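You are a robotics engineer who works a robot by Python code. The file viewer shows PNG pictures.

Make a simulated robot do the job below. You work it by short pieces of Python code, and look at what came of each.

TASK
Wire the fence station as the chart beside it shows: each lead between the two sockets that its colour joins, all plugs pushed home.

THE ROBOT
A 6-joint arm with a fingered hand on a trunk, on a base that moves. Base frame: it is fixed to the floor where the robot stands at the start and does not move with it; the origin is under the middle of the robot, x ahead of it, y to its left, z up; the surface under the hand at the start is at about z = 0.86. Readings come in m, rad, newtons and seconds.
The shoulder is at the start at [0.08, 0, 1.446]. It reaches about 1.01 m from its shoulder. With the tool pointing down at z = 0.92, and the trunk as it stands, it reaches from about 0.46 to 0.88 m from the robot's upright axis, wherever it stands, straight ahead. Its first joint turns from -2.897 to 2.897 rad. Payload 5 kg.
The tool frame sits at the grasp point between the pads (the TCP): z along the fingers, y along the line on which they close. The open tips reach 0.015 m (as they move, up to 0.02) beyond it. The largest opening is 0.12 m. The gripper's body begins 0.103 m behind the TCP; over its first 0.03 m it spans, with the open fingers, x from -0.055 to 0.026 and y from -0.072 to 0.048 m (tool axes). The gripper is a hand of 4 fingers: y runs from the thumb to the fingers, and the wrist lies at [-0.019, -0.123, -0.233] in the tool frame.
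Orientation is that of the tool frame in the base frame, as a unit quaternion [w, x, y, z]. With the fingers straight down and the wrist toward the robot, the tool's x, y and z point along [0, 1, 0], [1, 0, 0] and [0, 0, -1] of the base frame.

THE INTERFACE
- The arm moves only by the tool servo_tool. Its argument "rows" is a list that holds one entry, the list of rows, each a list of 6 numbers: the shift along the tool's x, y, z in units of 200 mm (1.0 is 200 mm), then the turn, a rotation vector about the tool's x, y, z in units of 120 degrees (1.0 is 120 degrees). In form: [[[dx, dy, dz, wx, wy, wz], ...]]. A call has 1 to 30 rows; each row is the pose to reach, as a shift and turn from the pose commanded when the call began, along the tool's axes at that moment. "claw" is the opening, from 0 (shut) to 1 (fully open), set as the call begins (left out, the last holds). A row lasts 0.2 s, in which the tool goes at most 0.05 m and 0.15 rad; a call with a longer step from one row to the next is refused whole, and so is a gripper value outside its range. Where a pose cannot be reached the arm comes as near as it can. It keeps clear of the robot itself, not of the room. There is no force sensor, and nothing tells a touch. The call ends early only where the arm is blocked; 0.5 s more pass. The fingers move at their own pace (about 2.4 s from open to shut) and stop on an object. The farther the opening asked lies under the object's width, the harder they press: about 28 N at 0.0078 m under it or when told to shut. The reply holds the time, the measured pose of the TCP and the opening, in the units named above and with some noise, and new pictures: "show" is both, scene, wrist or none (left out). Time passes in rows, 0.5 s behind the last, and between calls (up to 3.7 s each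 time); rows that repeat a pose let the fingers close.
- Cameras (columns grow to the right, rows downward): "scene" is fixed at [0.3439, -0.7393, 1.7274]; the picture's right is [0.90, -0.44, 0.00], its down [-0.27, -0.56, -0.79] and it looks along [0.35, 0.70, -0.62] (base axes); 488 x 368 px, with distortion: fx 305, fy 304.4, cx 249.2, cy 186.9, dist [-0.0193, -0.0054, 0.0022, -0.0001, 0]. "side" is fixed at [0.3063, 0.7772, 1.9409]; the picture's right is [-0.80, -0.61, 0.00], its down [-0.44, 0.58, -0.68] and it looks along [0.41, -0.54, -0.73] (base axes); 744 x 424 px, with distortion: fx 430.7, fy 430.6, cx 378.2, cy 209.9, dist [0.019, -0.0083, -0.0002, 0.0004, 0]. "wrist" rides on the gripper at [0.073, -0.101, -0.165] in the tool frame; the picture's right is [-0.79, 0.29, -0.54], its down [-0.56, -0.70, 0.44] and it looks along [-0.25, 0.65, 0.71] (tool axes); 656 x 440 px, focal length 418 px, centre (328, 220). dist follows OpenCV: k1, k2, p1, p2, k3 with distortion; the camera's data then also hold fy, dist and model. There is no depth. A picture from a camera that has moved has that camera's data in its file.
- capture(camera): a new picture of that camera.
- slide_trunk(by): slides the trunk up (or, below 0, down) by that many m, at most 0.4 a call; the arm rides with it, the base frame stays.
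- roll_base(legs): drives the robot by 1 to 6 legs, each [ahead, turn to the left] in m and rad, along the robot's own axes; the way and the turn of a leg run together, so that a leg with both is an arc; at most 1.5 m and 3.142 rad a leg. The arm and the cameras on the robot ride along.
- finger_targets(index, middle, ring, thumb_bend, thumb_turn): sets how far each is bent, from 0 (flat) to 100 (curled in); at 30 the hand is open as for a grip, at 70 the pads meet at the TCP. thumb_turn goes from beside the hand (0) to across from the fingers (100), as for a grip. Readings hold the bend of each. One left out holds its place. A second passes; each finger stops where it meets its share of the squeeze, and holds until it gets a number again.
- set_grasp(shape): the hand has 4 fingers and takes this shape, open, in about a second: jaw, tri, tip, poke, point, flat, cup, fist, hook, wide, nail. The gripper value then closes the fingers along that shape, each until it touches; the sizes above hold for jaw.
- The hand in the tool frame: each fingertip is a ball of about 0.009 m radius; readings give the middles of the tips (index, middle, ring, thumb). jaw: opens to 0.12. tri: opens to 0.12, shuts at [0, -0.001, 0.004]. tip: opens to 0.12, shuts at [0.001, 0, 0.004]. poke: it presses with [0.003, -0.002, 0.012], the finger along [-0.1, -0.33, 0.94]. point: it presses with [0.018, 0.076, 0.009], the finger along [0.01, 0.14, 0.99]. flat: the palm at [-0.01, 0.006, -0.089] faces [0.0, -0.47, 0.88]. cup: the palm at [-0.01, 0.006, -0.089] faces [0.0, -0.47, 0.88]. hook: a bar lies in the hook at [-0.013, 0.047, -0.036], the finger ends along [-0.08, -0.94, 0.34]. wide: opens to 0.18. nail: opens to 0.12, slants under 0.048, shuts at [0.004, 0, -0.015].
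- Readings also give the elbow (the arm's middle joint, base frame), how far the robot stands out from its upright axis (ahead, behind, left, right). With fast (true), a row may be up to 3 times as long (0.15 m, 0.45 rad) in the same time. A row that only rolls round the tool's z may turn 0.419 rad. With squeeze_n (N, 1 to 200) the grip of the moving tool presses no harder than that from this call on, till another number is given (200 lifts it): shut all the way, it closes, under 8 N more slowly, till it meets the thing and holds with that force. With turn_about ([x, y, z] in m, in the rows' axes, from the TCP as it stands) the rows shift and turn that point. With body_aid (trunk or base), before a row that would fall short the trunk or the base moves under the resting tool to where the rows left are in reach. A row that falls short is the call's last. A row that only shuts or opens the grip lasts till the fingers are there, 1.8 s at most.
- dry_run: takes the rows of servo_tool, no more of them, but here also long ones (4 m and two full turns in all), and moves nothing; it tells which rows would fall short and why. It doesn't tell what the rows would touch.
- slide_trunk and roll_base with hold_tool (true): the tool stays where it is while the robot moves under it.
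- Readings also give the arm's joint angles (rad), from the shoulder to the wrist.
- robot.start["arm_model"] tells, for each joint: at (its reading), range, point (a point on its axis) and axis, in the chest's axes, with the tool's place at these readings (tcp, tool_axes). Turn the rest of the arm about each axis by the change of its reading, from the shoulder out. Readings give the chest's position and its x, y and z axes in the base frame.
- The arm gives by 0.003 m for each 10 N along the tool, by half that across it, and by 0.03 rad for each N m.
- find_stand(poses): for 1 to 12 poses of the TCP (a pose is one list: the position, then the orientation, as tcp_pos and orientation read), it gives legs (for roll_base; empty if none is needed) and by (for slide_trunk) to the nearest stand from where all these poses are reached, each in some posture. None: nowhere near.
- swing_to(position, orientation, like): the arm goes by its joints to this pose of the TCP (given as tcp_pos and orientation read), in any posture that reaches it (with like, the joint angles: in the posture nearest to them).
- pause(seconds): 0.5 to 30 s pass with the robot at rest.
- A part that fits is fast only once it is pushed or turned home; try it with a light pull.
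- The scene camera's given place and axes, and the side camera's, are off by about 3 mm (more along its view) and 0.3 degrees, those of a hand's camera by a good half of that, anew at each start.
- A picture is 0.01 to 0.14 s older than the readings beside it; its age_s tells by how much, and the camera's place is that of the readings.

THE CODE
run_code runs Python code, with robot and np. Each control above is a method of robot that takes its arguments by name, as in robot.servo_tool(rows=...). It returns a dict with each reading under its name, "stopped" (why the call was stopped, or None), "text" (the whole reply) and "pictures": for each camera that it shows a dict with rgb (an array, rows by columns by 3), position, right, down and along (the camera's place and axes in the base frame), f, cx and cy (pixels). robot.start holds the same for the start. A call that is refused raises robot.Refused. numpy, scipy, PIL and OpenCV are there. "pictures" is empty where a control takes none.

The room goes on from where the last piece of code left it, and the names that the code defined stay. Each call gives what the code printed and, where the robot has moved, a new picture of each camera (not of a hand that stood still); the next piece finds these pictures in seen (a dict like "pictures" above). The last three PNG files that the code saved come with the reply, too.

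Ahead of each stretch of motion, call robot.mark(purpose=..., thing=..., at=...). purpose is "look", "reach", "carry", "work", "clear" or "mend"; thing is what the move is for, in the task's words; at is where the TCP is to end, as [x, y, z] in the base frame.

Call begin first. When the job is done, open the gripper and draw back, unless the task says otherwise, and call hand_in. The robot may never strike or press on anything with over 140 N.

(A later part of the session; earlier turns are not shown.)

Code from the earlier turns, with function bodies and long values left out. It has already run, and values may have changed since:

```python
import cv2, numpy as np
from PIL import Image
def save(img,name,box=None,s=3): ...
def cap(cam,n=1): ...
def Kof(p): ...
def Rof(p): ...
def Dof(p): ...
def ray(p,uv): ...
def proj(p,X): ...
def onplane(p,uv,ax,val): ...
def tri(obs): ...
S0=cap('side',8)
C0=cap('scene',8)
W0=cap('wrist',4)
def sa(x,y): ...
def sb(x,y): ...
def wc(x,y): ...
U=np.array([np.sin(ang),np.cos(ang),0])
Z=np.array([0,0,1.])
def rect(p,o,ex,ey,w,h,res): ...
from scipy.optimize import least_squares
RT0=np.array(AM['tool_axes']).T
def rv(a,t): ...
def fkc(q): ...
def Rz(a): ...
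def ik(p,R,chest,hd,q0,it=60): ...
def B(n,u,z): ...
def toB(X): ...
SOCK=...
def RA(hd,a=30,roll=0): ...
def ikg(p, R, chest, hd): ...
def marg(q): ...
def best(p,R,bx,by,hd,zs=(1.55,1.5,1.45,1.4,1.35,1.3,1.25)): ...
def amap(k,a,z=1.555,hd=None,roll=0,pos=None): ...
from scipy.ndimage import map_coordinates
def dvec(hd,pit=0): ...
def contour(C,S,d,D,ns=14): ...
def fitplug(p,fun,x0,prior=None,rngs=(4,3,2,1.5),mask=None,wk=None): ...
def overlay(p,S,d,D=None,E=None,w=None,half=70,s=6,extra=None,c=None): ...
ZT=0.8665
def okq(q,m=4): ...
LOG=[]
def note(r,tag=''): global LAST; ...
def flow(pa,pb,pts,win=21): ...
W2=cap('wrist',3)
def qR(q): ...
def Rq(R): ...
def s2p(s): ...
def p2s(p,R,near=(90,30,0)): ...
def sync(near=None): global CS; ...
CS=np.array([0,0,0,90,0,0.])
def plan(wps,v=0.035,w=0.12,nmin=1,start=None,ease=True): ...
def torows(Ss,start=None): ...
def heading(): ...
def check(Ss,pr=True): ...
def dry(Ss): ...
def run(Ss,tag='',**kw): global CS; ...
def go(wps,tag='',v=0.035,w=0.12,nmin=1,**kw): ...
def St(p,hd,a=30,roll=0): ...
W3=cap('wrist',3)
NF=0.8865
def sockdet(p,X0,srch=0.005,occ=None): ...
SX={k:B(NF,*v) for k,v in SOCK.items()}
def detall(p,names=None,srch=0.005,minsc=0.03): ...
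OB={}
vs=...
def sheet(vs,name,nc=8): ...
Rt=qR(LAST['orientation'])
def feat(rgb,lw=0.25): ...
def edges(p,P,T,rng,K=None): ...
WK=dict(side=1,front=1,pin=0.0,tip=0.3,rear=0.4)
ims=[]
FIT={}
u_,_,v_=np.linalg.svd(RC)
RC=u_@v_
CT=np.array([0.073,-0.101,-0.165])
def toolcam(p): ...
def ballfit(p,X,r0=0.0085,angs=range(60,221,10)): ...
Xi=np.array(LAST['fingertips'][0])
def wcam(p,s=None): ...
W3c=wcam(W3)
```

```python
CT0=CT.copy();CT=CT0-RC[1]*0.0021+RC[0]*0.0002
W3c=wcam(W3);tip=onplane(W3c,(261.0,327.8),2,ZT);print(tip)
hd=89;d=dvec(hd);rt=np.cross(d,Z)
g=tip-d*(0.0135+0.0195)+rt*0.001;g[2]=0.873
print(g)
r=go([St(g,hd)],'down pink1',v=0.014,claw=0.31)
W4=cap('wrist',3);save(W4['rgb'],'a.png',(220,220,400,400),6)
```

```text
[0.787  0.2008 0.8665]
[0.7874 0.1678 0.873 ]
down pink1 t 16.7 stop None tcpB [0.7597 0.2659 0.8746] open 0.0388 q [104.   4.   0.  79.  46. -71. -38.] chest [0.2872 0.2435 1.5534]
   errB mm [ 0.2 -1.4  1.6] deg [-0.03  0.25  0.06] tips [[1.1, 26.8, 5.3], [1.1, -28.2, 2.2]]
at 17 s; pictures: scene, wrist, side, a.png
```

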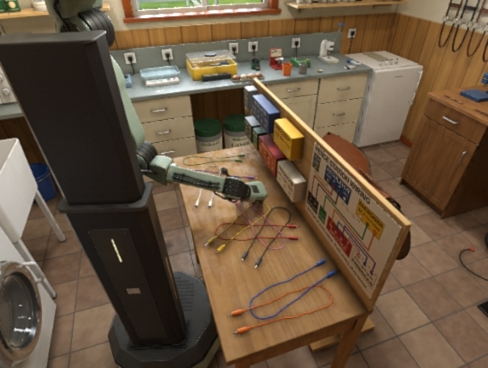

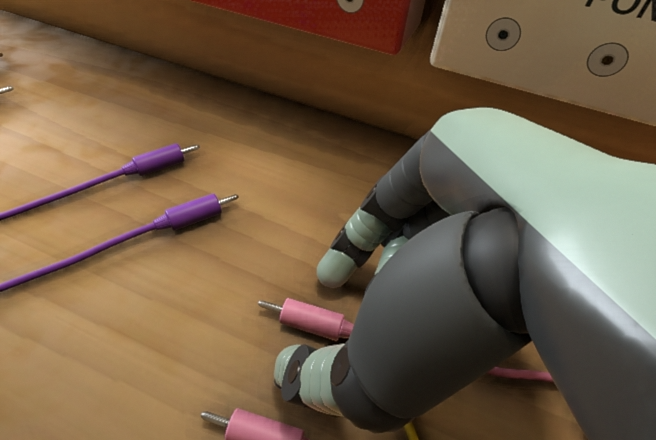

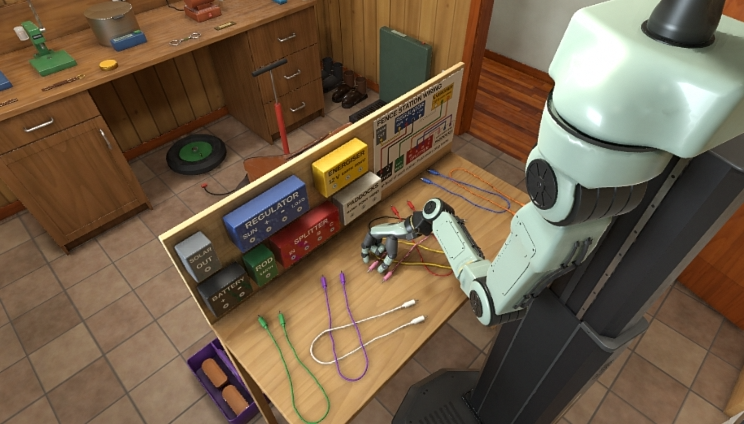

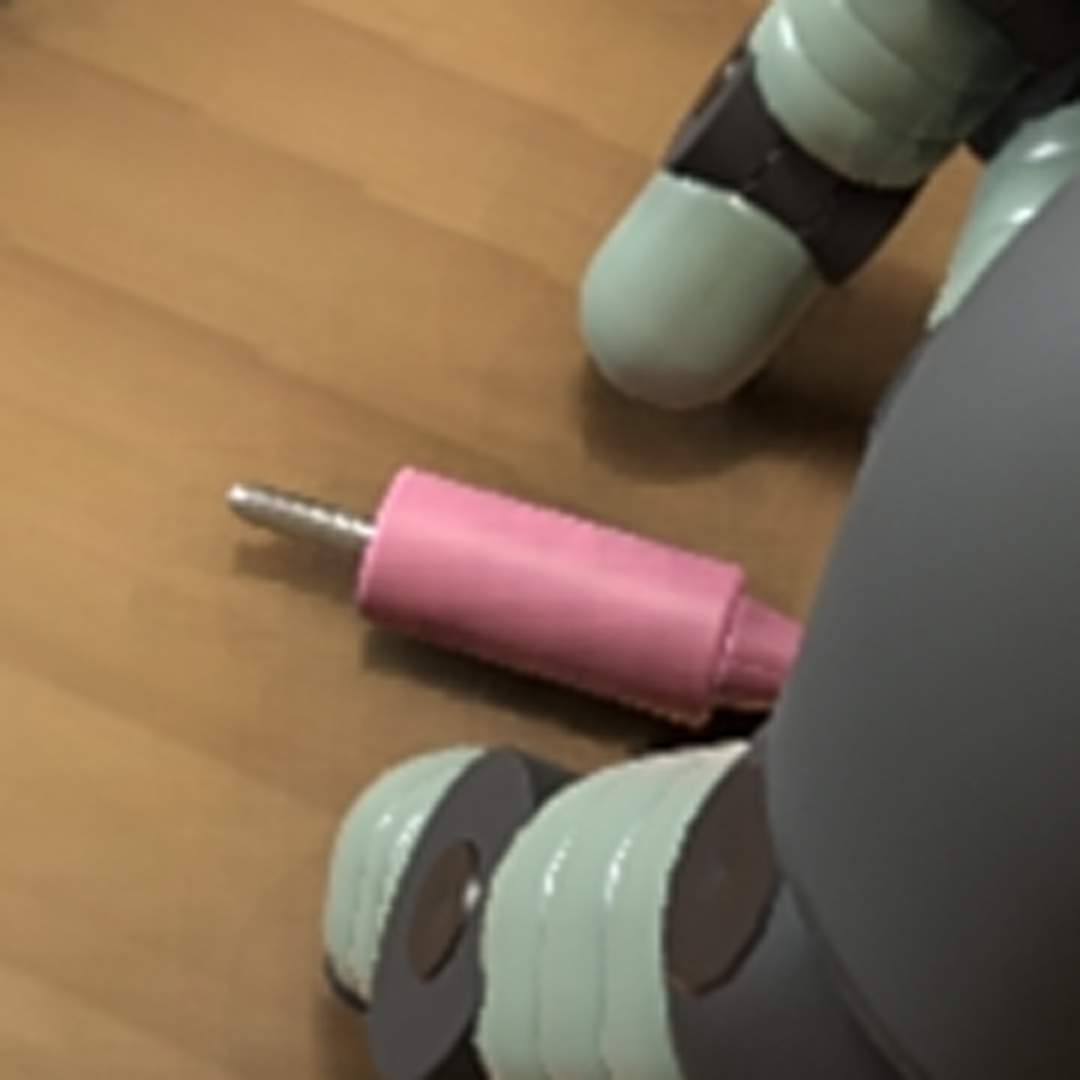

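```python
DIM=dict(r=0.0065,Lb=0.030,Lp=0.0135,rp=0.0016)
Xi=np.array(LAST['fingertips'][0]);print(ballfit(toolcam(W4),Xi),proj(toolcam(W4),Xi))
def fit_table(p,S_,hd,z=None,free=False,rngs=(6,4,3,2,1.5),mask=None):
    S_=np.array(S_,float);S_[2]=ZT if z is None else z
    fun=lambda x:(S_+np.array([x[0],x[1],0])*1e-3,dvec(x[2]),dict(DIM,r=x[3]*1e-3,Lb=x[4]*1e-3,Lp=x[5]*1e-3))
    x,E,w,e=fitplug(p,fun,[0,0,hd,6.5,30,13.5],rngs=rngs,wk=WK,mask=mask,prior=lambda x:(x[3:]-[6.5,30,13.5])/([.5,1,1] if free else [.05,.2,.3]))
    S,d,D=fun(x);print('plug S',S,'hd %.1f'%x[2],x[3:].round(2),'e %.2f'%e)
    return S,x[2],overlay(p,S,d,D,E,w,half=55,s=5)
W4c=wcam(W4)
S,h,im=fit_table(W4c,tip-d*0.0135,89,free=True);Image.fromarray(im).save('a.png')
print('tool',W4c['Rt'].T@(S-W4c['tcp']),W4c['Rt'].T@dvec(h))
detall(W4c,['MARES','PONY']);detall(W3c,['MARES','PONY']);
r=go([CS],'close',claw=0.0);print(r['text'])
W5=cap('wrist',3);save(W5['rgb'],'b.png',(220,220,400,400),6)
```

```text
(array([332.744 , 270.8243]), np.float64(0.008967523138806183), np.float64(0.13335415847089713)) [[330.6626 272.0279]]
plug S [0.7865 0.1877 0.8665] hd 89.1 [ 6.62 30.08 13.56] e 0.42
tool [ 0.014  -0.0013  0.0156] [ 0.8653 -0.0002  0.5013]
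   MARES [502.66  34.4 ] [-0.  -0.6 -1.7] 0.094
   PONY [606.94  59.86] [-0.  -0.9 -1.7] 0.089
   MARES [477.58  86.05] [-0.  -1.6  0.3] 0.099
   PONY [568.76 110.49] [-0.  -1.9  0.2] 0.09
close t 17.4 stop None tcpB [0.7597 0.2656 0.875 ] open 0.0291 q [104.   4.   0.  79.  46. -71. -38.] chest [0.2871 0.2435 1.5533]
   errB mm [ 0.3 -1.7  2. ] deg [-0.03  0.25  0.06] tips [[1.3, 24.4, 4.3], [1.0, -25.2, 3.9]]
time: 17.4
tcp_pos: [0.7875, 0.166, 0.875]
orientation: [-0.183, 0.689, 0.677, 0.183]
opening: 0.0291
shape: tip
bend: [59.0, 93.0, 95.0, 60.0, 100.0]
fingertips: [[0.0013, 0.0244, 0.0043], [-0.0109, -0.0043, -0.0552], [-0.0322, -0.0092, -0.0651], [0.001, -0.0252, 0.0039]]
joint angles: [1.815, 0.066, 0.0, 1.374, 0.803, -1.239, -0.658]
elbow: [0.4045, 0.2392, 1.15]
joints allow a turn about the tool's z of: [2.967, -1.047]
trunk travel left (down, up): [-0.833, 0.007]
robot x, y, heading: [0.3153, 0.2055, 1.154]
stands out: [0.296, 0.296, 0.338, 0.523]
chest position: [0.3159, 0.2047, 1.5533]
chest axes: [[0.404, 0.9148, 0.0002], [-0.9148, 0.404, -0.0004], [-0.0004, 0.0, 1.0]]
at 17 s; pictures: scene, wrist, side, a.png, b.png
```

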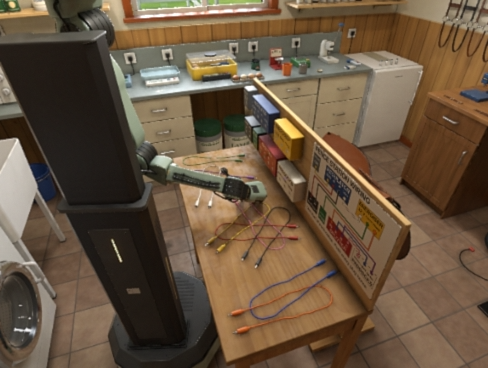

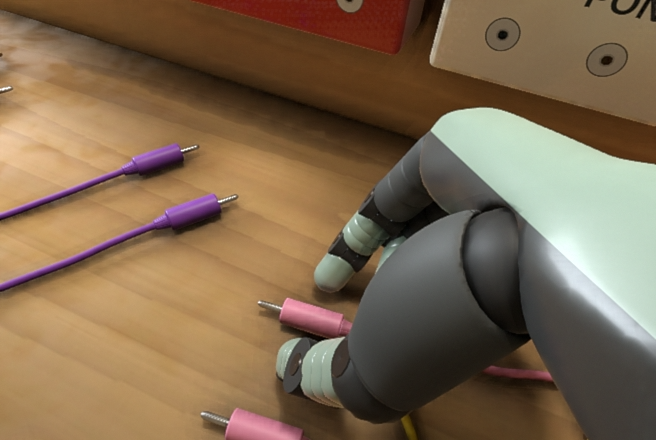

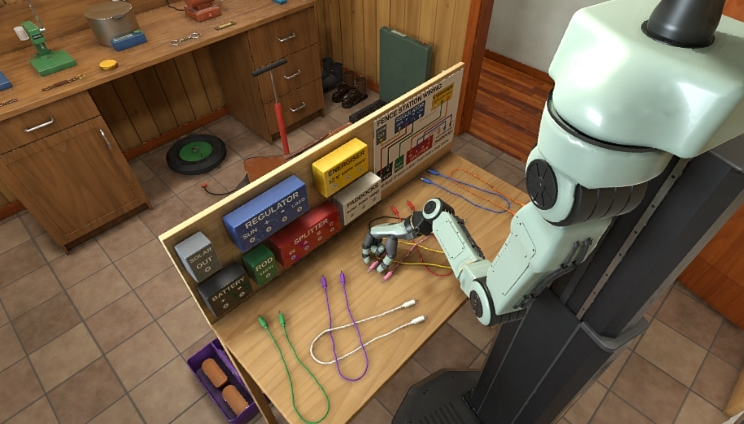

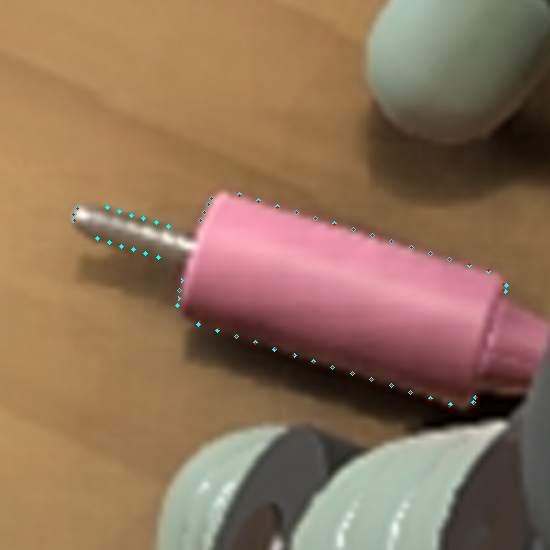

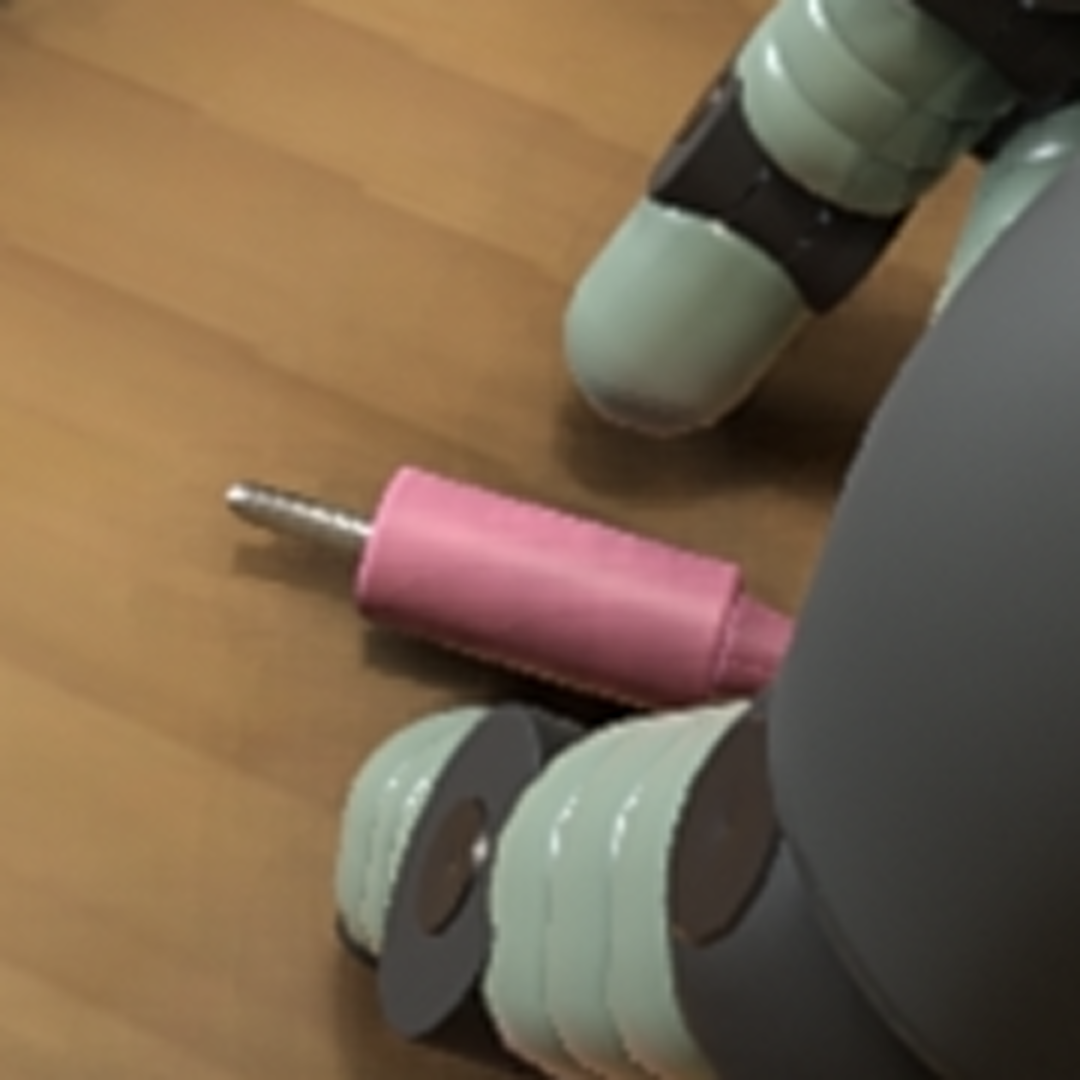

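```python
s=CS.copy();s[2]+=0.0025
r=run([s,s,s],'close2',claw=0.0);print(r['bend'])
W5=cap('wrist',3);save(W5['rgb'],'b.png',(220,220,400,400),6)
detall(wcam(W5),['MARES','PONY']);
```

```text
close2 t 18.5 stop None tcpB [0.7581 0.2669 0.8762] open 0.005 q [104.   4.   0.  79.  46. -71. -38.] chest [0.2893 0.244  1.5539]
   errB mm [-1.3 -0.4  0.7] deg [-0.03  0.25  0.06] tips [[1.9, 10.7, 5.0], [-1.1, -13.6, 3.3]]
[68.0, 93.0, 95.0, 68.0, 100.0]
   MARES [502.64  37.1 ] [-0.  -1.2 -0.5] 0.096
   PONY [606.65  62.66] [-0.  -1.5 -0.5] 0.09
at 19 s; pictures: scene, wrist, side, b.png
```

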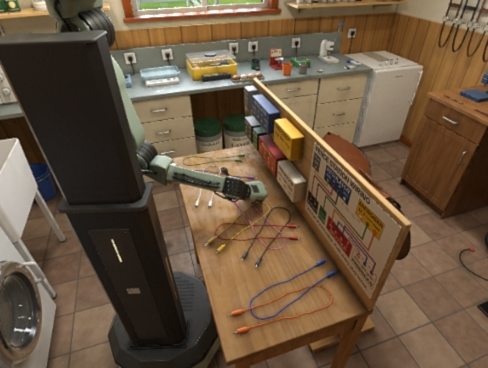

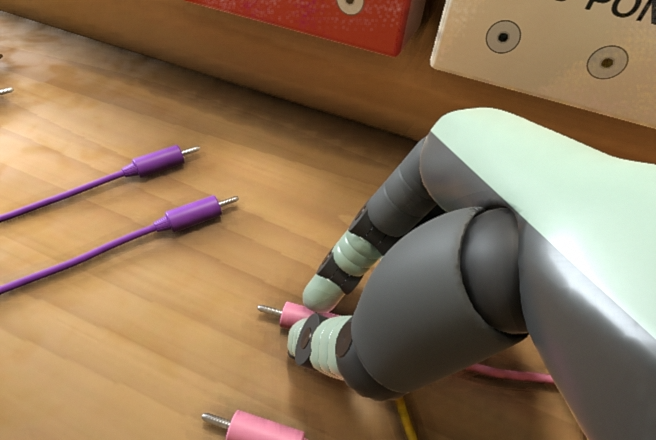

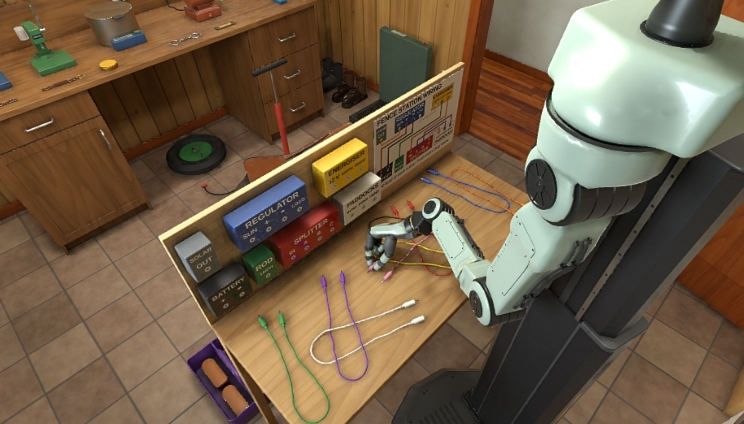

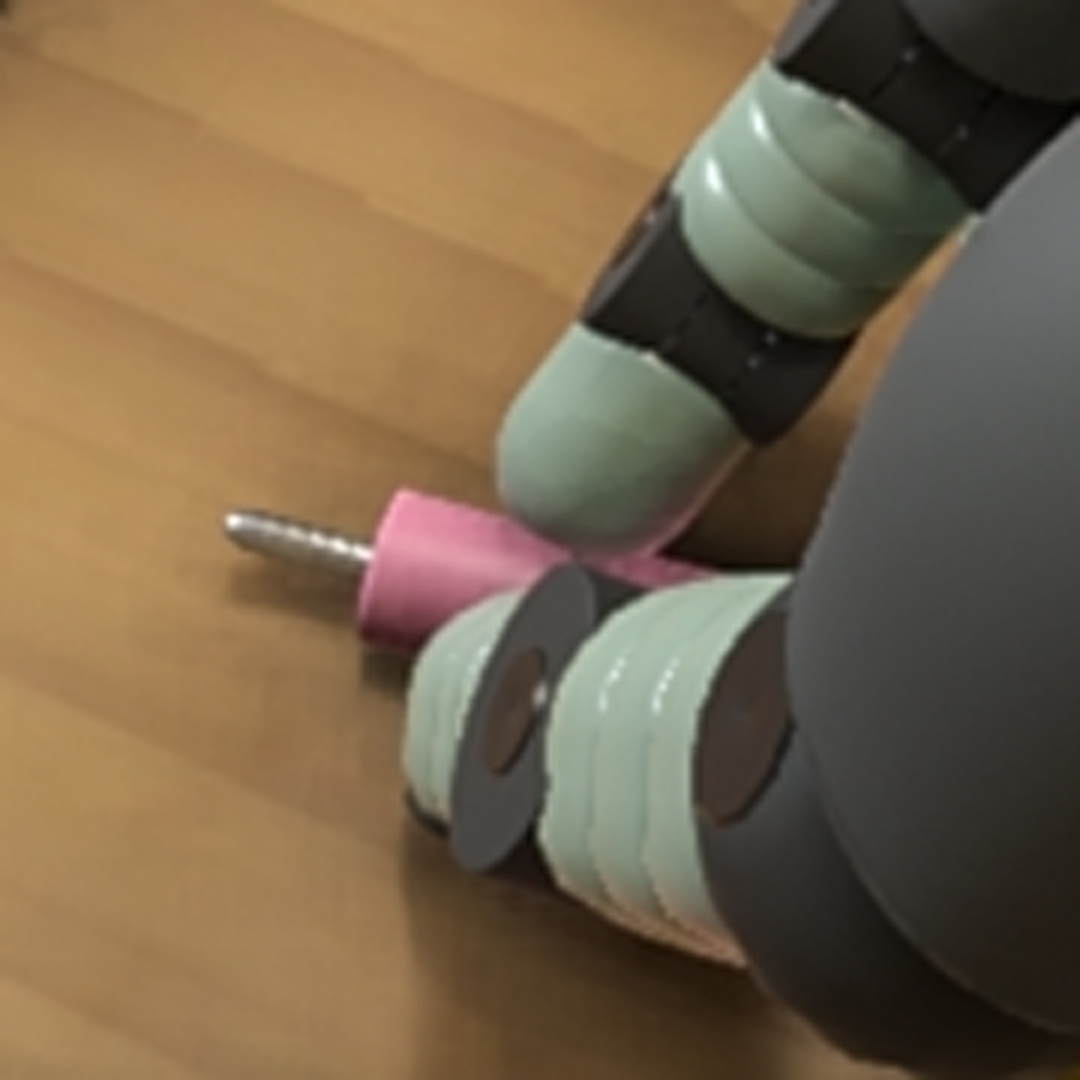

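```python
robot.mark(purpose='carry',thing='pink lead, first plug, to PADDOCKS MARES',at=B(0.85,0.233,0.975).tolist())
s=CS.copy();s[2]+=0.025
r=go([s],'lift',v=0.012);print(r['bend'])
W6=cap('wrist',3);save(W6['rgb'],'b.png',(220,220,400,400),6)
```

```text
lift t 19.8 stop None tcpB [0.7593 0.2663 0.9005] open 0.0 q [104.   3.   0.  84.  45. -74. -35.] chest [0.2892 0.2439 1.5539]
   errB mm [-0.1 -1.   0. ] deg [-0.03  0.25  0.06] tips [[3.5, 6.1, 4.8], [0.1, -7.8, 3.3]]
[70.0, 94.0, 96.0, 70.0, 100.0]
at 20 s; pictures: scene, wrist, side, b.png
```

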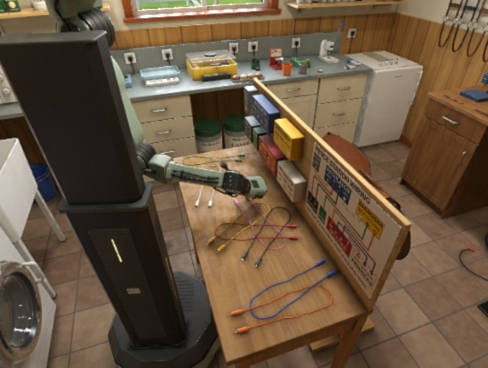

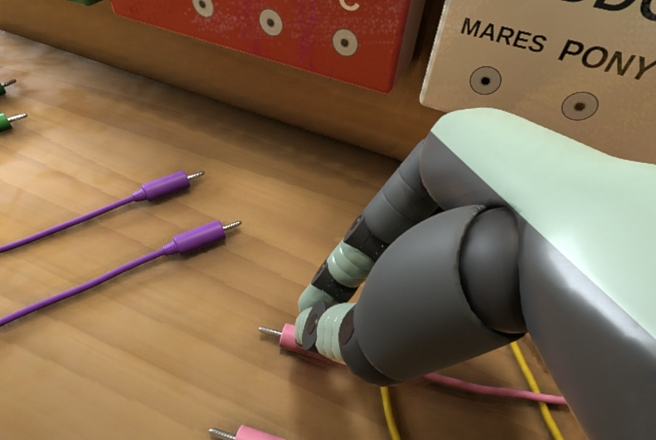

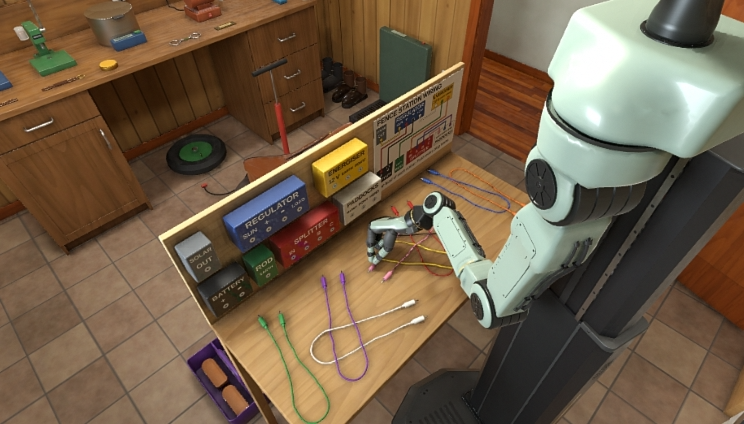

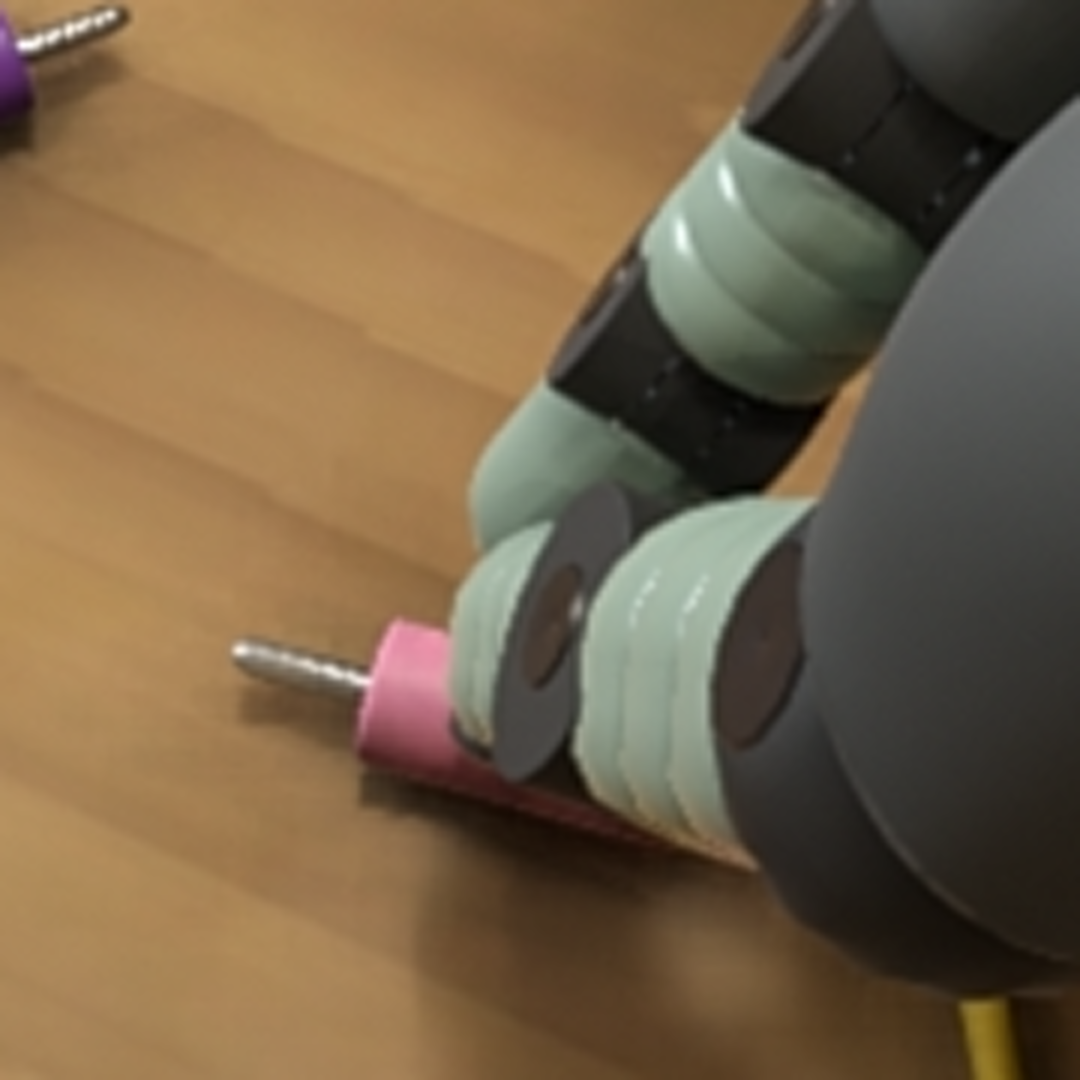

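```python
print(ballfit(toolcam(W5),np.array([.0019,.0107,.005]),angs=range(130,221,10)),proj(toolcam(W5),np.array([.0019,.0107,.005])))
robot.mark(purpose='mend',thing='pink lead, first plug: grip again',at=g.tolist())
s=CS.copy();s[2]=0.875
r=run(plan([s],v=0.008,nmin=5),'down',claw=0.23);print(r['bend'])
W7=cap('wrist',2);save(W7['rgb'],'a.png',(220,220,400,400),6)
detall(wcam(W7),['MARES','PONY']);
```

```text
(array([317.2079, 295.9059]), np.float64(0.007803094521865605), np.float64(0.20172324750929774)) [[320.6997 295.7982]]
down t 21.2 stop None tcpB [0.7604 0.2667 0.8763] open 0.0302 q [104.   4.   0.  79.  46. -71. -38.] chest [0.2892 0.2438 1.5539]
   errB mm [ 0.9 -0.7  1.3] deg [-0.03  0.25  0.06] tips [[1.2, 22.2, 4.4], [0.2, -24.1, 2.6]]
[61.0, 93.0, 95.0, 60.0, 100.0]
   MARES [502.    35.71] [-0.  -1.  -0.5] 0.093
   PONY [606.15  61.11] [-0.  -1.3 -0.6] 0.089
at 21 s; pictures: scene, wrist, side, a.png
```

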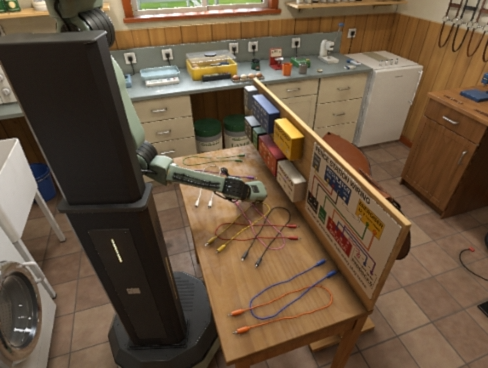

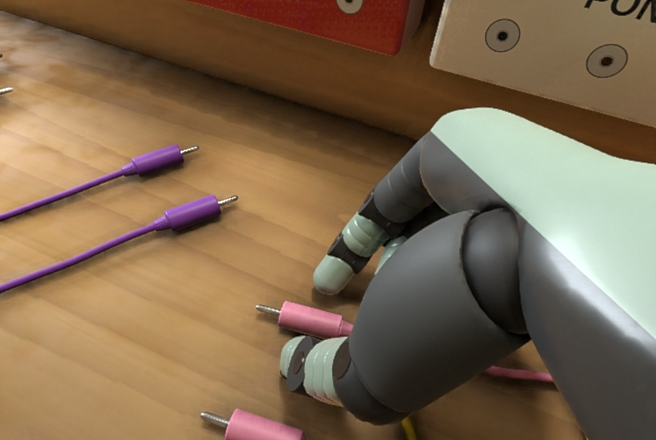

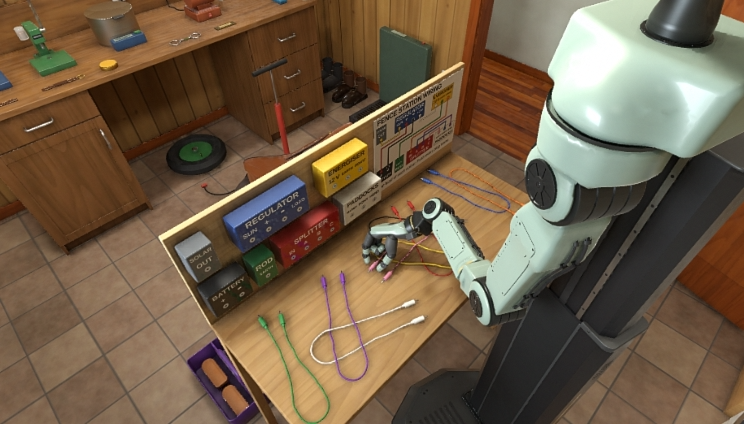

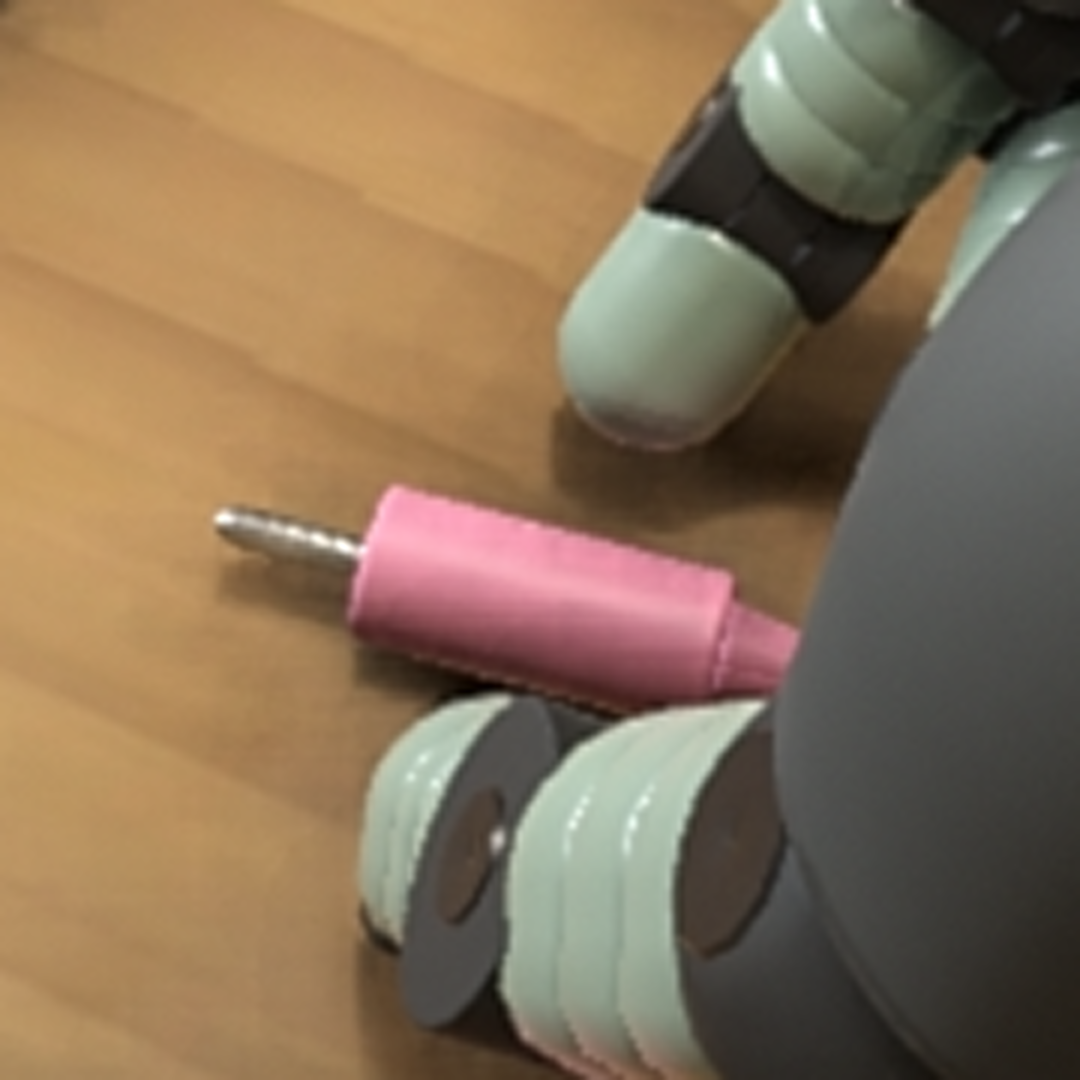

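```python
s6=CS.copy();s6[2]=0.9005;detall(wcam(W6,s6),['MARES','PONY']);
r=run([CS.copy()]*4,'close5',claw=0.0,squeeze_n=5);print(r['bend'])
W8=cap('wrist',2);save(W8['rgb'],'a.png',(220,220,400,400),6)
detall(wcam(W8),['MARES','PONY']);
```

```text
MARES [484.96  80.61] [ 0.  -1.1  0.9] 0.102
   PONY [579.2  106.24] [-0.  -1.4  0.7] 0.09
close5 t 23.6 stop None tcpB [0.7579 0.2654 0.8754] open 0.0031 q [104.   4.   0.  79.  46. -71. -38.] chest [0.2889 0.244  1.5539]
   errB mm [-1.5 -2.   0.4] deg [-0.03  0.25  0.06] tips [[2.1, 11.2, 4.5], [1.1, -14.3, 4.4]]
[67.0, 99.0, 100.0, 69.0, 100.0]
   MARES [501.48  35.31] [-0.  -0.5 -0.3] 0.097
   PONY [605.17  60.71] [ 0.  -0.6 -0.3] 0.089
at 24 s; pictures: scene, wrist, side, a.png
```

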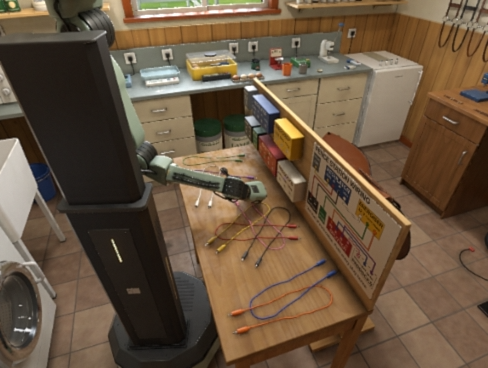

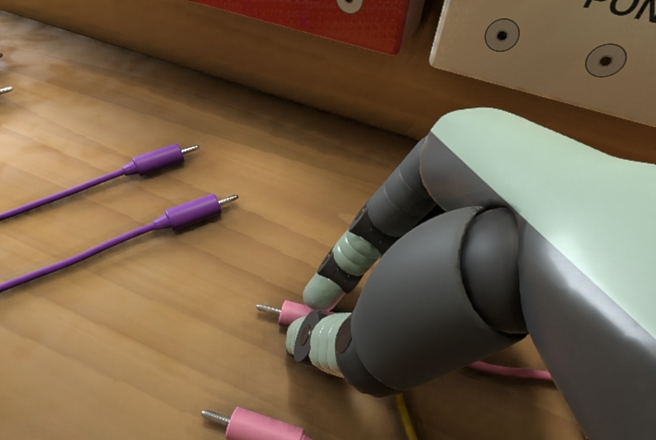

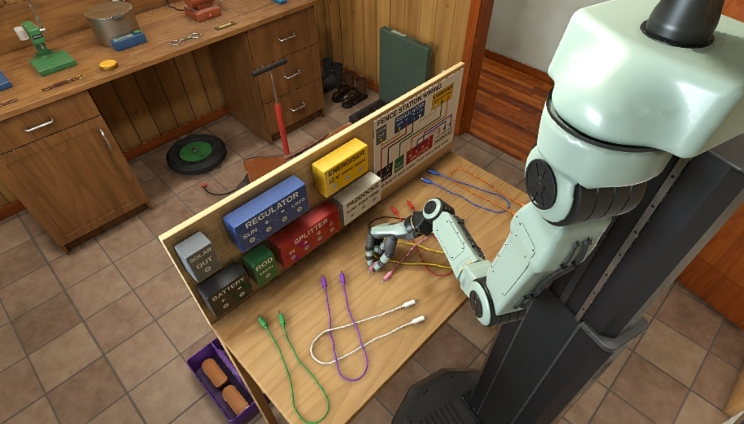

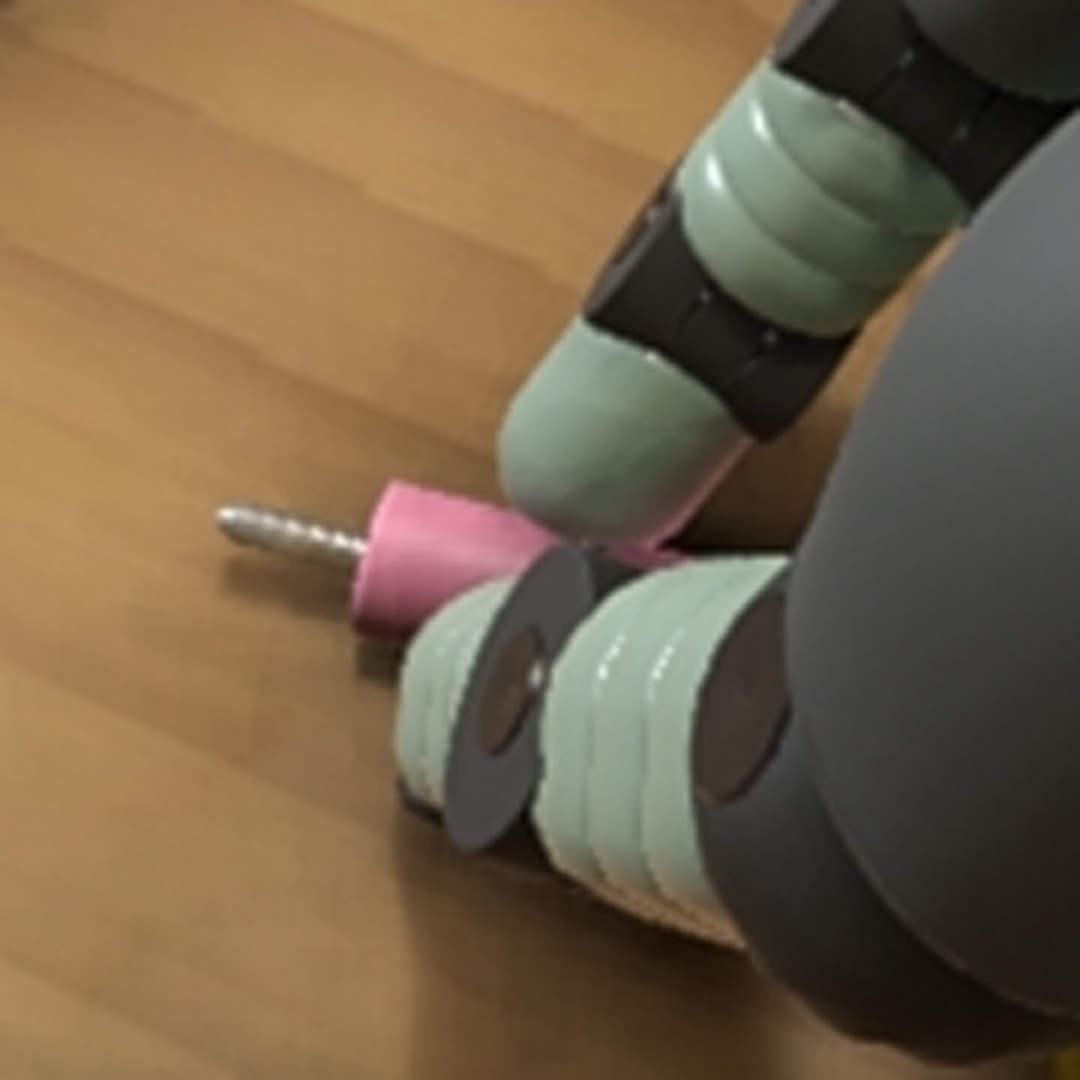

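```python
s=CS.copy();s[2]+=0.02
r=go([s],'lift',v=0.007);print(r['bend'],r['fingertips'])
W9=cap('wrist',3);save(W9['rgb'],'b.png',(220,220,400,400),6)
```

```text
lift t 25.1 stop None tcpB [0.7589 0.2673 0.8948] open 0.0 q [104.   3.   0.  83.  45. -73. -35.] chest [0.2892 0.2439 1.5539]
   errB mm [-0.5 -0.  -0.2] deg [-0.03  0.25  0.06] tips [[3.4, 5.2, 5.1], [-0.3, -7.8, 3.7]]
[67.0, 95.0, 97.0, 70.0, 100.0] [[0.0034, 0.0052, 0.0051], [-0.0119, -0.0041, -0.0591], [-0.0333, -0.0083, -0.069], [-0.0003, -0.0078, 0.0037]]
at 25 s; pictures: scene, wrist, side, b.png
```

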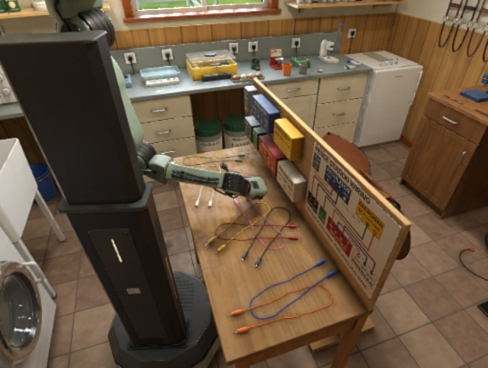

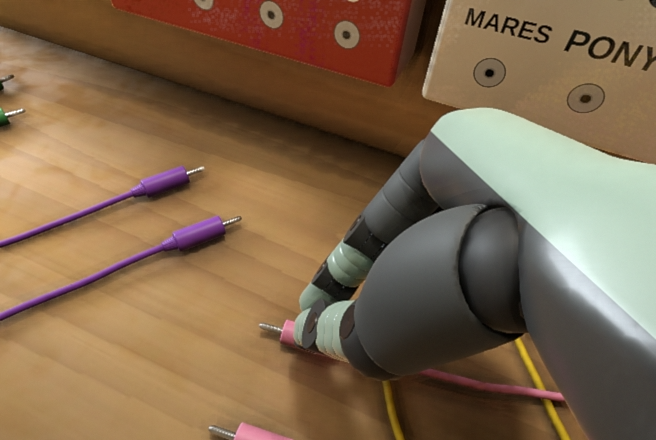

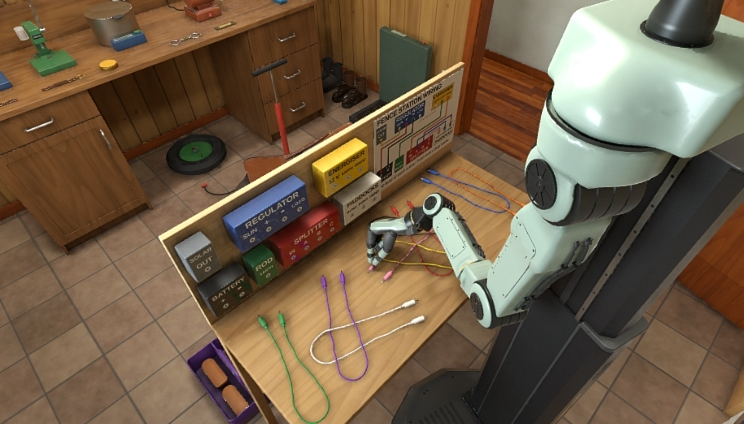

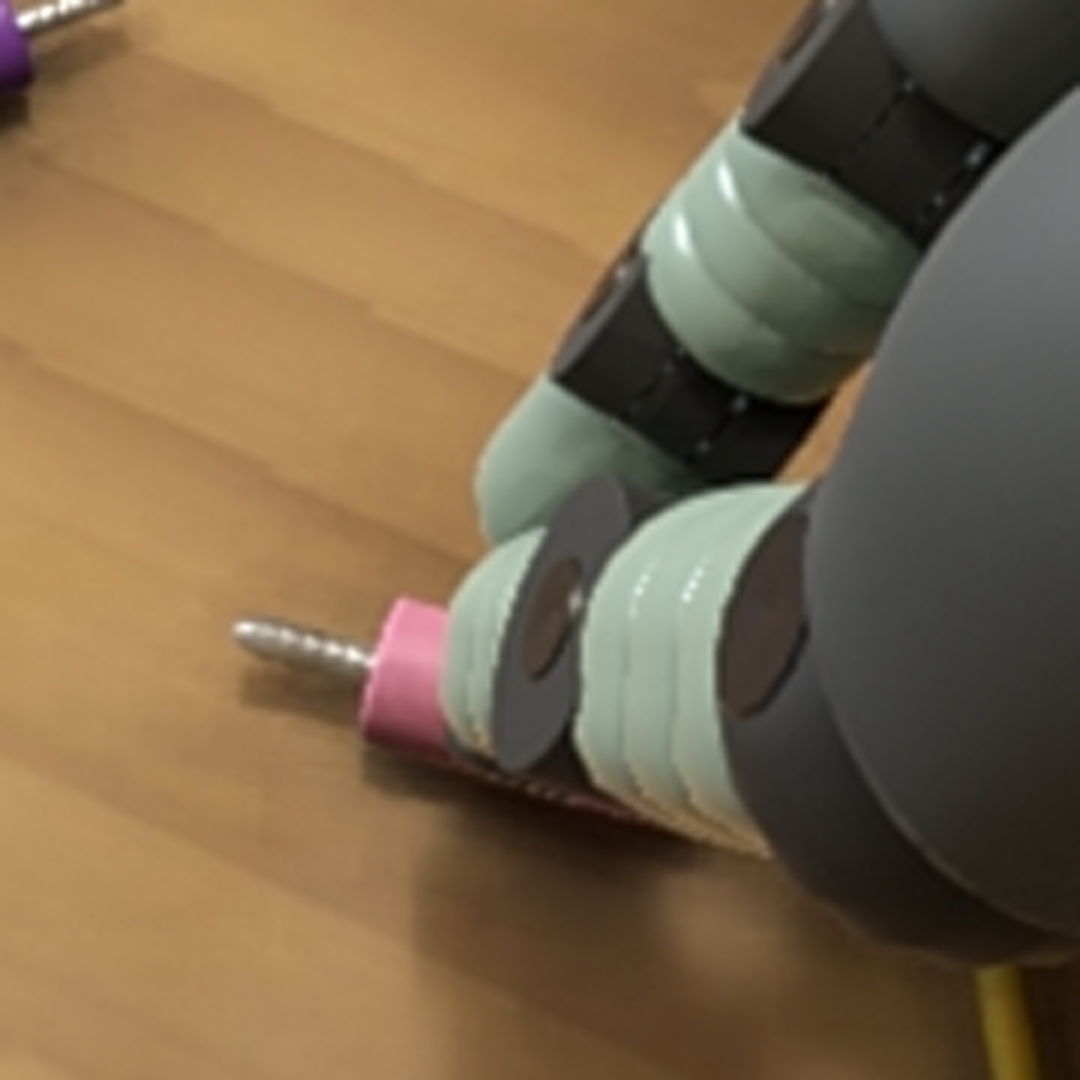

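```python
S1=cap('side',6);C1=cap('scene',6)
def zoom(p,c,half,s,marks=None,gam=0.75):
    x0,y0=c[0]-half,c[1]-half
    im=cv2.warpAffine(p['rgb'],np.array([[s,0,-s*x0],[0,s,-s*y0]],float),(int(2*half*s),int(2*half*s)),flags=cv2.INTER_CUBIC)
    im=(255*(im/255.)**gam).astype(np.uint8)
    if marks is not None:
        for uv in proj(p,marks): cv2.drawMarker(im,(int((uv[0]-x0)*s),int((uv[1]-y0)*s)),(0,255,0),cv2.MARKER_CROSS,9,1)
    return im
p,R=s2p(CS);mk=[p+R@np.array(t) for t in LAST['fingertips']]+[p+R@CT]
Image.fromarray(zoom(S1,proj(S1,p+R@[0,-0.03,-0.07])[0],45,12,mk)).save('a.png')
Image.fromarray(zoom(C1,proj(C1,p+R@[0,-0.03,-0.07])[0],36,14,mk)).save('b.png')
mk=[np.array(robot.start['tcp_pos'])+RT0@np.array(t) for t in robot.start['fingertips']]+[W0['position']]
Image.fromarray(np.hstack([zoom(S0,proj(S0,mk[0]+[-.08,0,.08])[0],45,8,mk),zoom(C0,proj(C0,mk[0]+[-.08,0,.08])[0],36,10,mk)])).save('c.png')
for t,r in LOG: print(t,r['bend'],np.round(np.array(r['fingertips'])*1e3,1).tolist())
```

```text
tip [32.0, 90.0, 94.0, 30.0, 97.0] [[-0.5, 63.9, 5.0], [-11.3, -4.8, -50.0], [-32.6, -8.5, -62.8], [0.0, -69.8, 2.6]]
trunk [32.0, 93.0, 95.0, 30.0, 97.0] [[-0.5, 63.9, 5.0], [-12.2, -3.9, -56.6], [-32.2, -8.6, -65.9], [0.0, -69.8, 2.6]]
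arc [32.0, 93.0, 95.0, 30.0, 97.0] [[-0.5, 63.9, 5.0], [-12.2, -3.9, -56.6], [-32.2, -8.6, -65.9], [0.0, -69.8, 2.6]]
pre pink1 [65.0, 94.0, 96.0, 61.0, 100.0] [[2.0, 16.3, 4.2], [-11.9, -3.5, -57.3], [-32.5, -7.9, -66.1], [-0.4, -18.7, 2.5]]
down pink1 [57.0, 93.0, 95.0, 57.0, 100.0] [[1.1, 26.8, 5.3], [-10.9, -4.3, -55.2], [-32.2, -9.2, -65.1], [1.1, -28.2, 2.2]]
close [59.0, 93.0, 95.0, 60.0, 100.0] [[1.3, 24.4, 4.3], [-10.9, -4.3, -55.2], [-32.2, -9.2, -65.1], [1.0, -25.2, 3.9]]
close2 [68.0, 93.0, 95.0, 68.0, 100.0] [[1.9, 10.7, 5.0], [-12.6, -3.8, -57.4], [-31.9, -8.9, -66.4], [-1.1, -13.6, 3.3]]
lift [70.0, 94.0, 96.0, 70.0, 100.0] [[3.5, 6.1, 4.8], [-10.9, -4.4, -57.9], [-33.3, -8.8, -67.5], [0.1, -7.8, 3.3]]
down [61.0, 93.0, 95.0, 60.0, 100.0] [[1.2, 22.2, 4.4], [-11.0, -4.4, -54.1], [-33.7, -7.7, -65.0], [0.2, -24.1, 2.6]]
close5 [67.0, 99.0, 100.0, 69.0, 100.0] [[2.1, 11.2, 4.5], [-11.2, -3.7, -65.5], [-33.2, -6.4, -75.3], [1.1, -14.3, 4.4]]
lift [67.0, 95.0, 97.0, 70.0, 100.0] [[3.4, 5.2, 5.1], [-11.9, -4.1, -59.1], [-33.3, -8.3, -69.0], [-0.3, -7.8, 3.7]]
at 25 s; pictures: a.png, b.png, c.png
```

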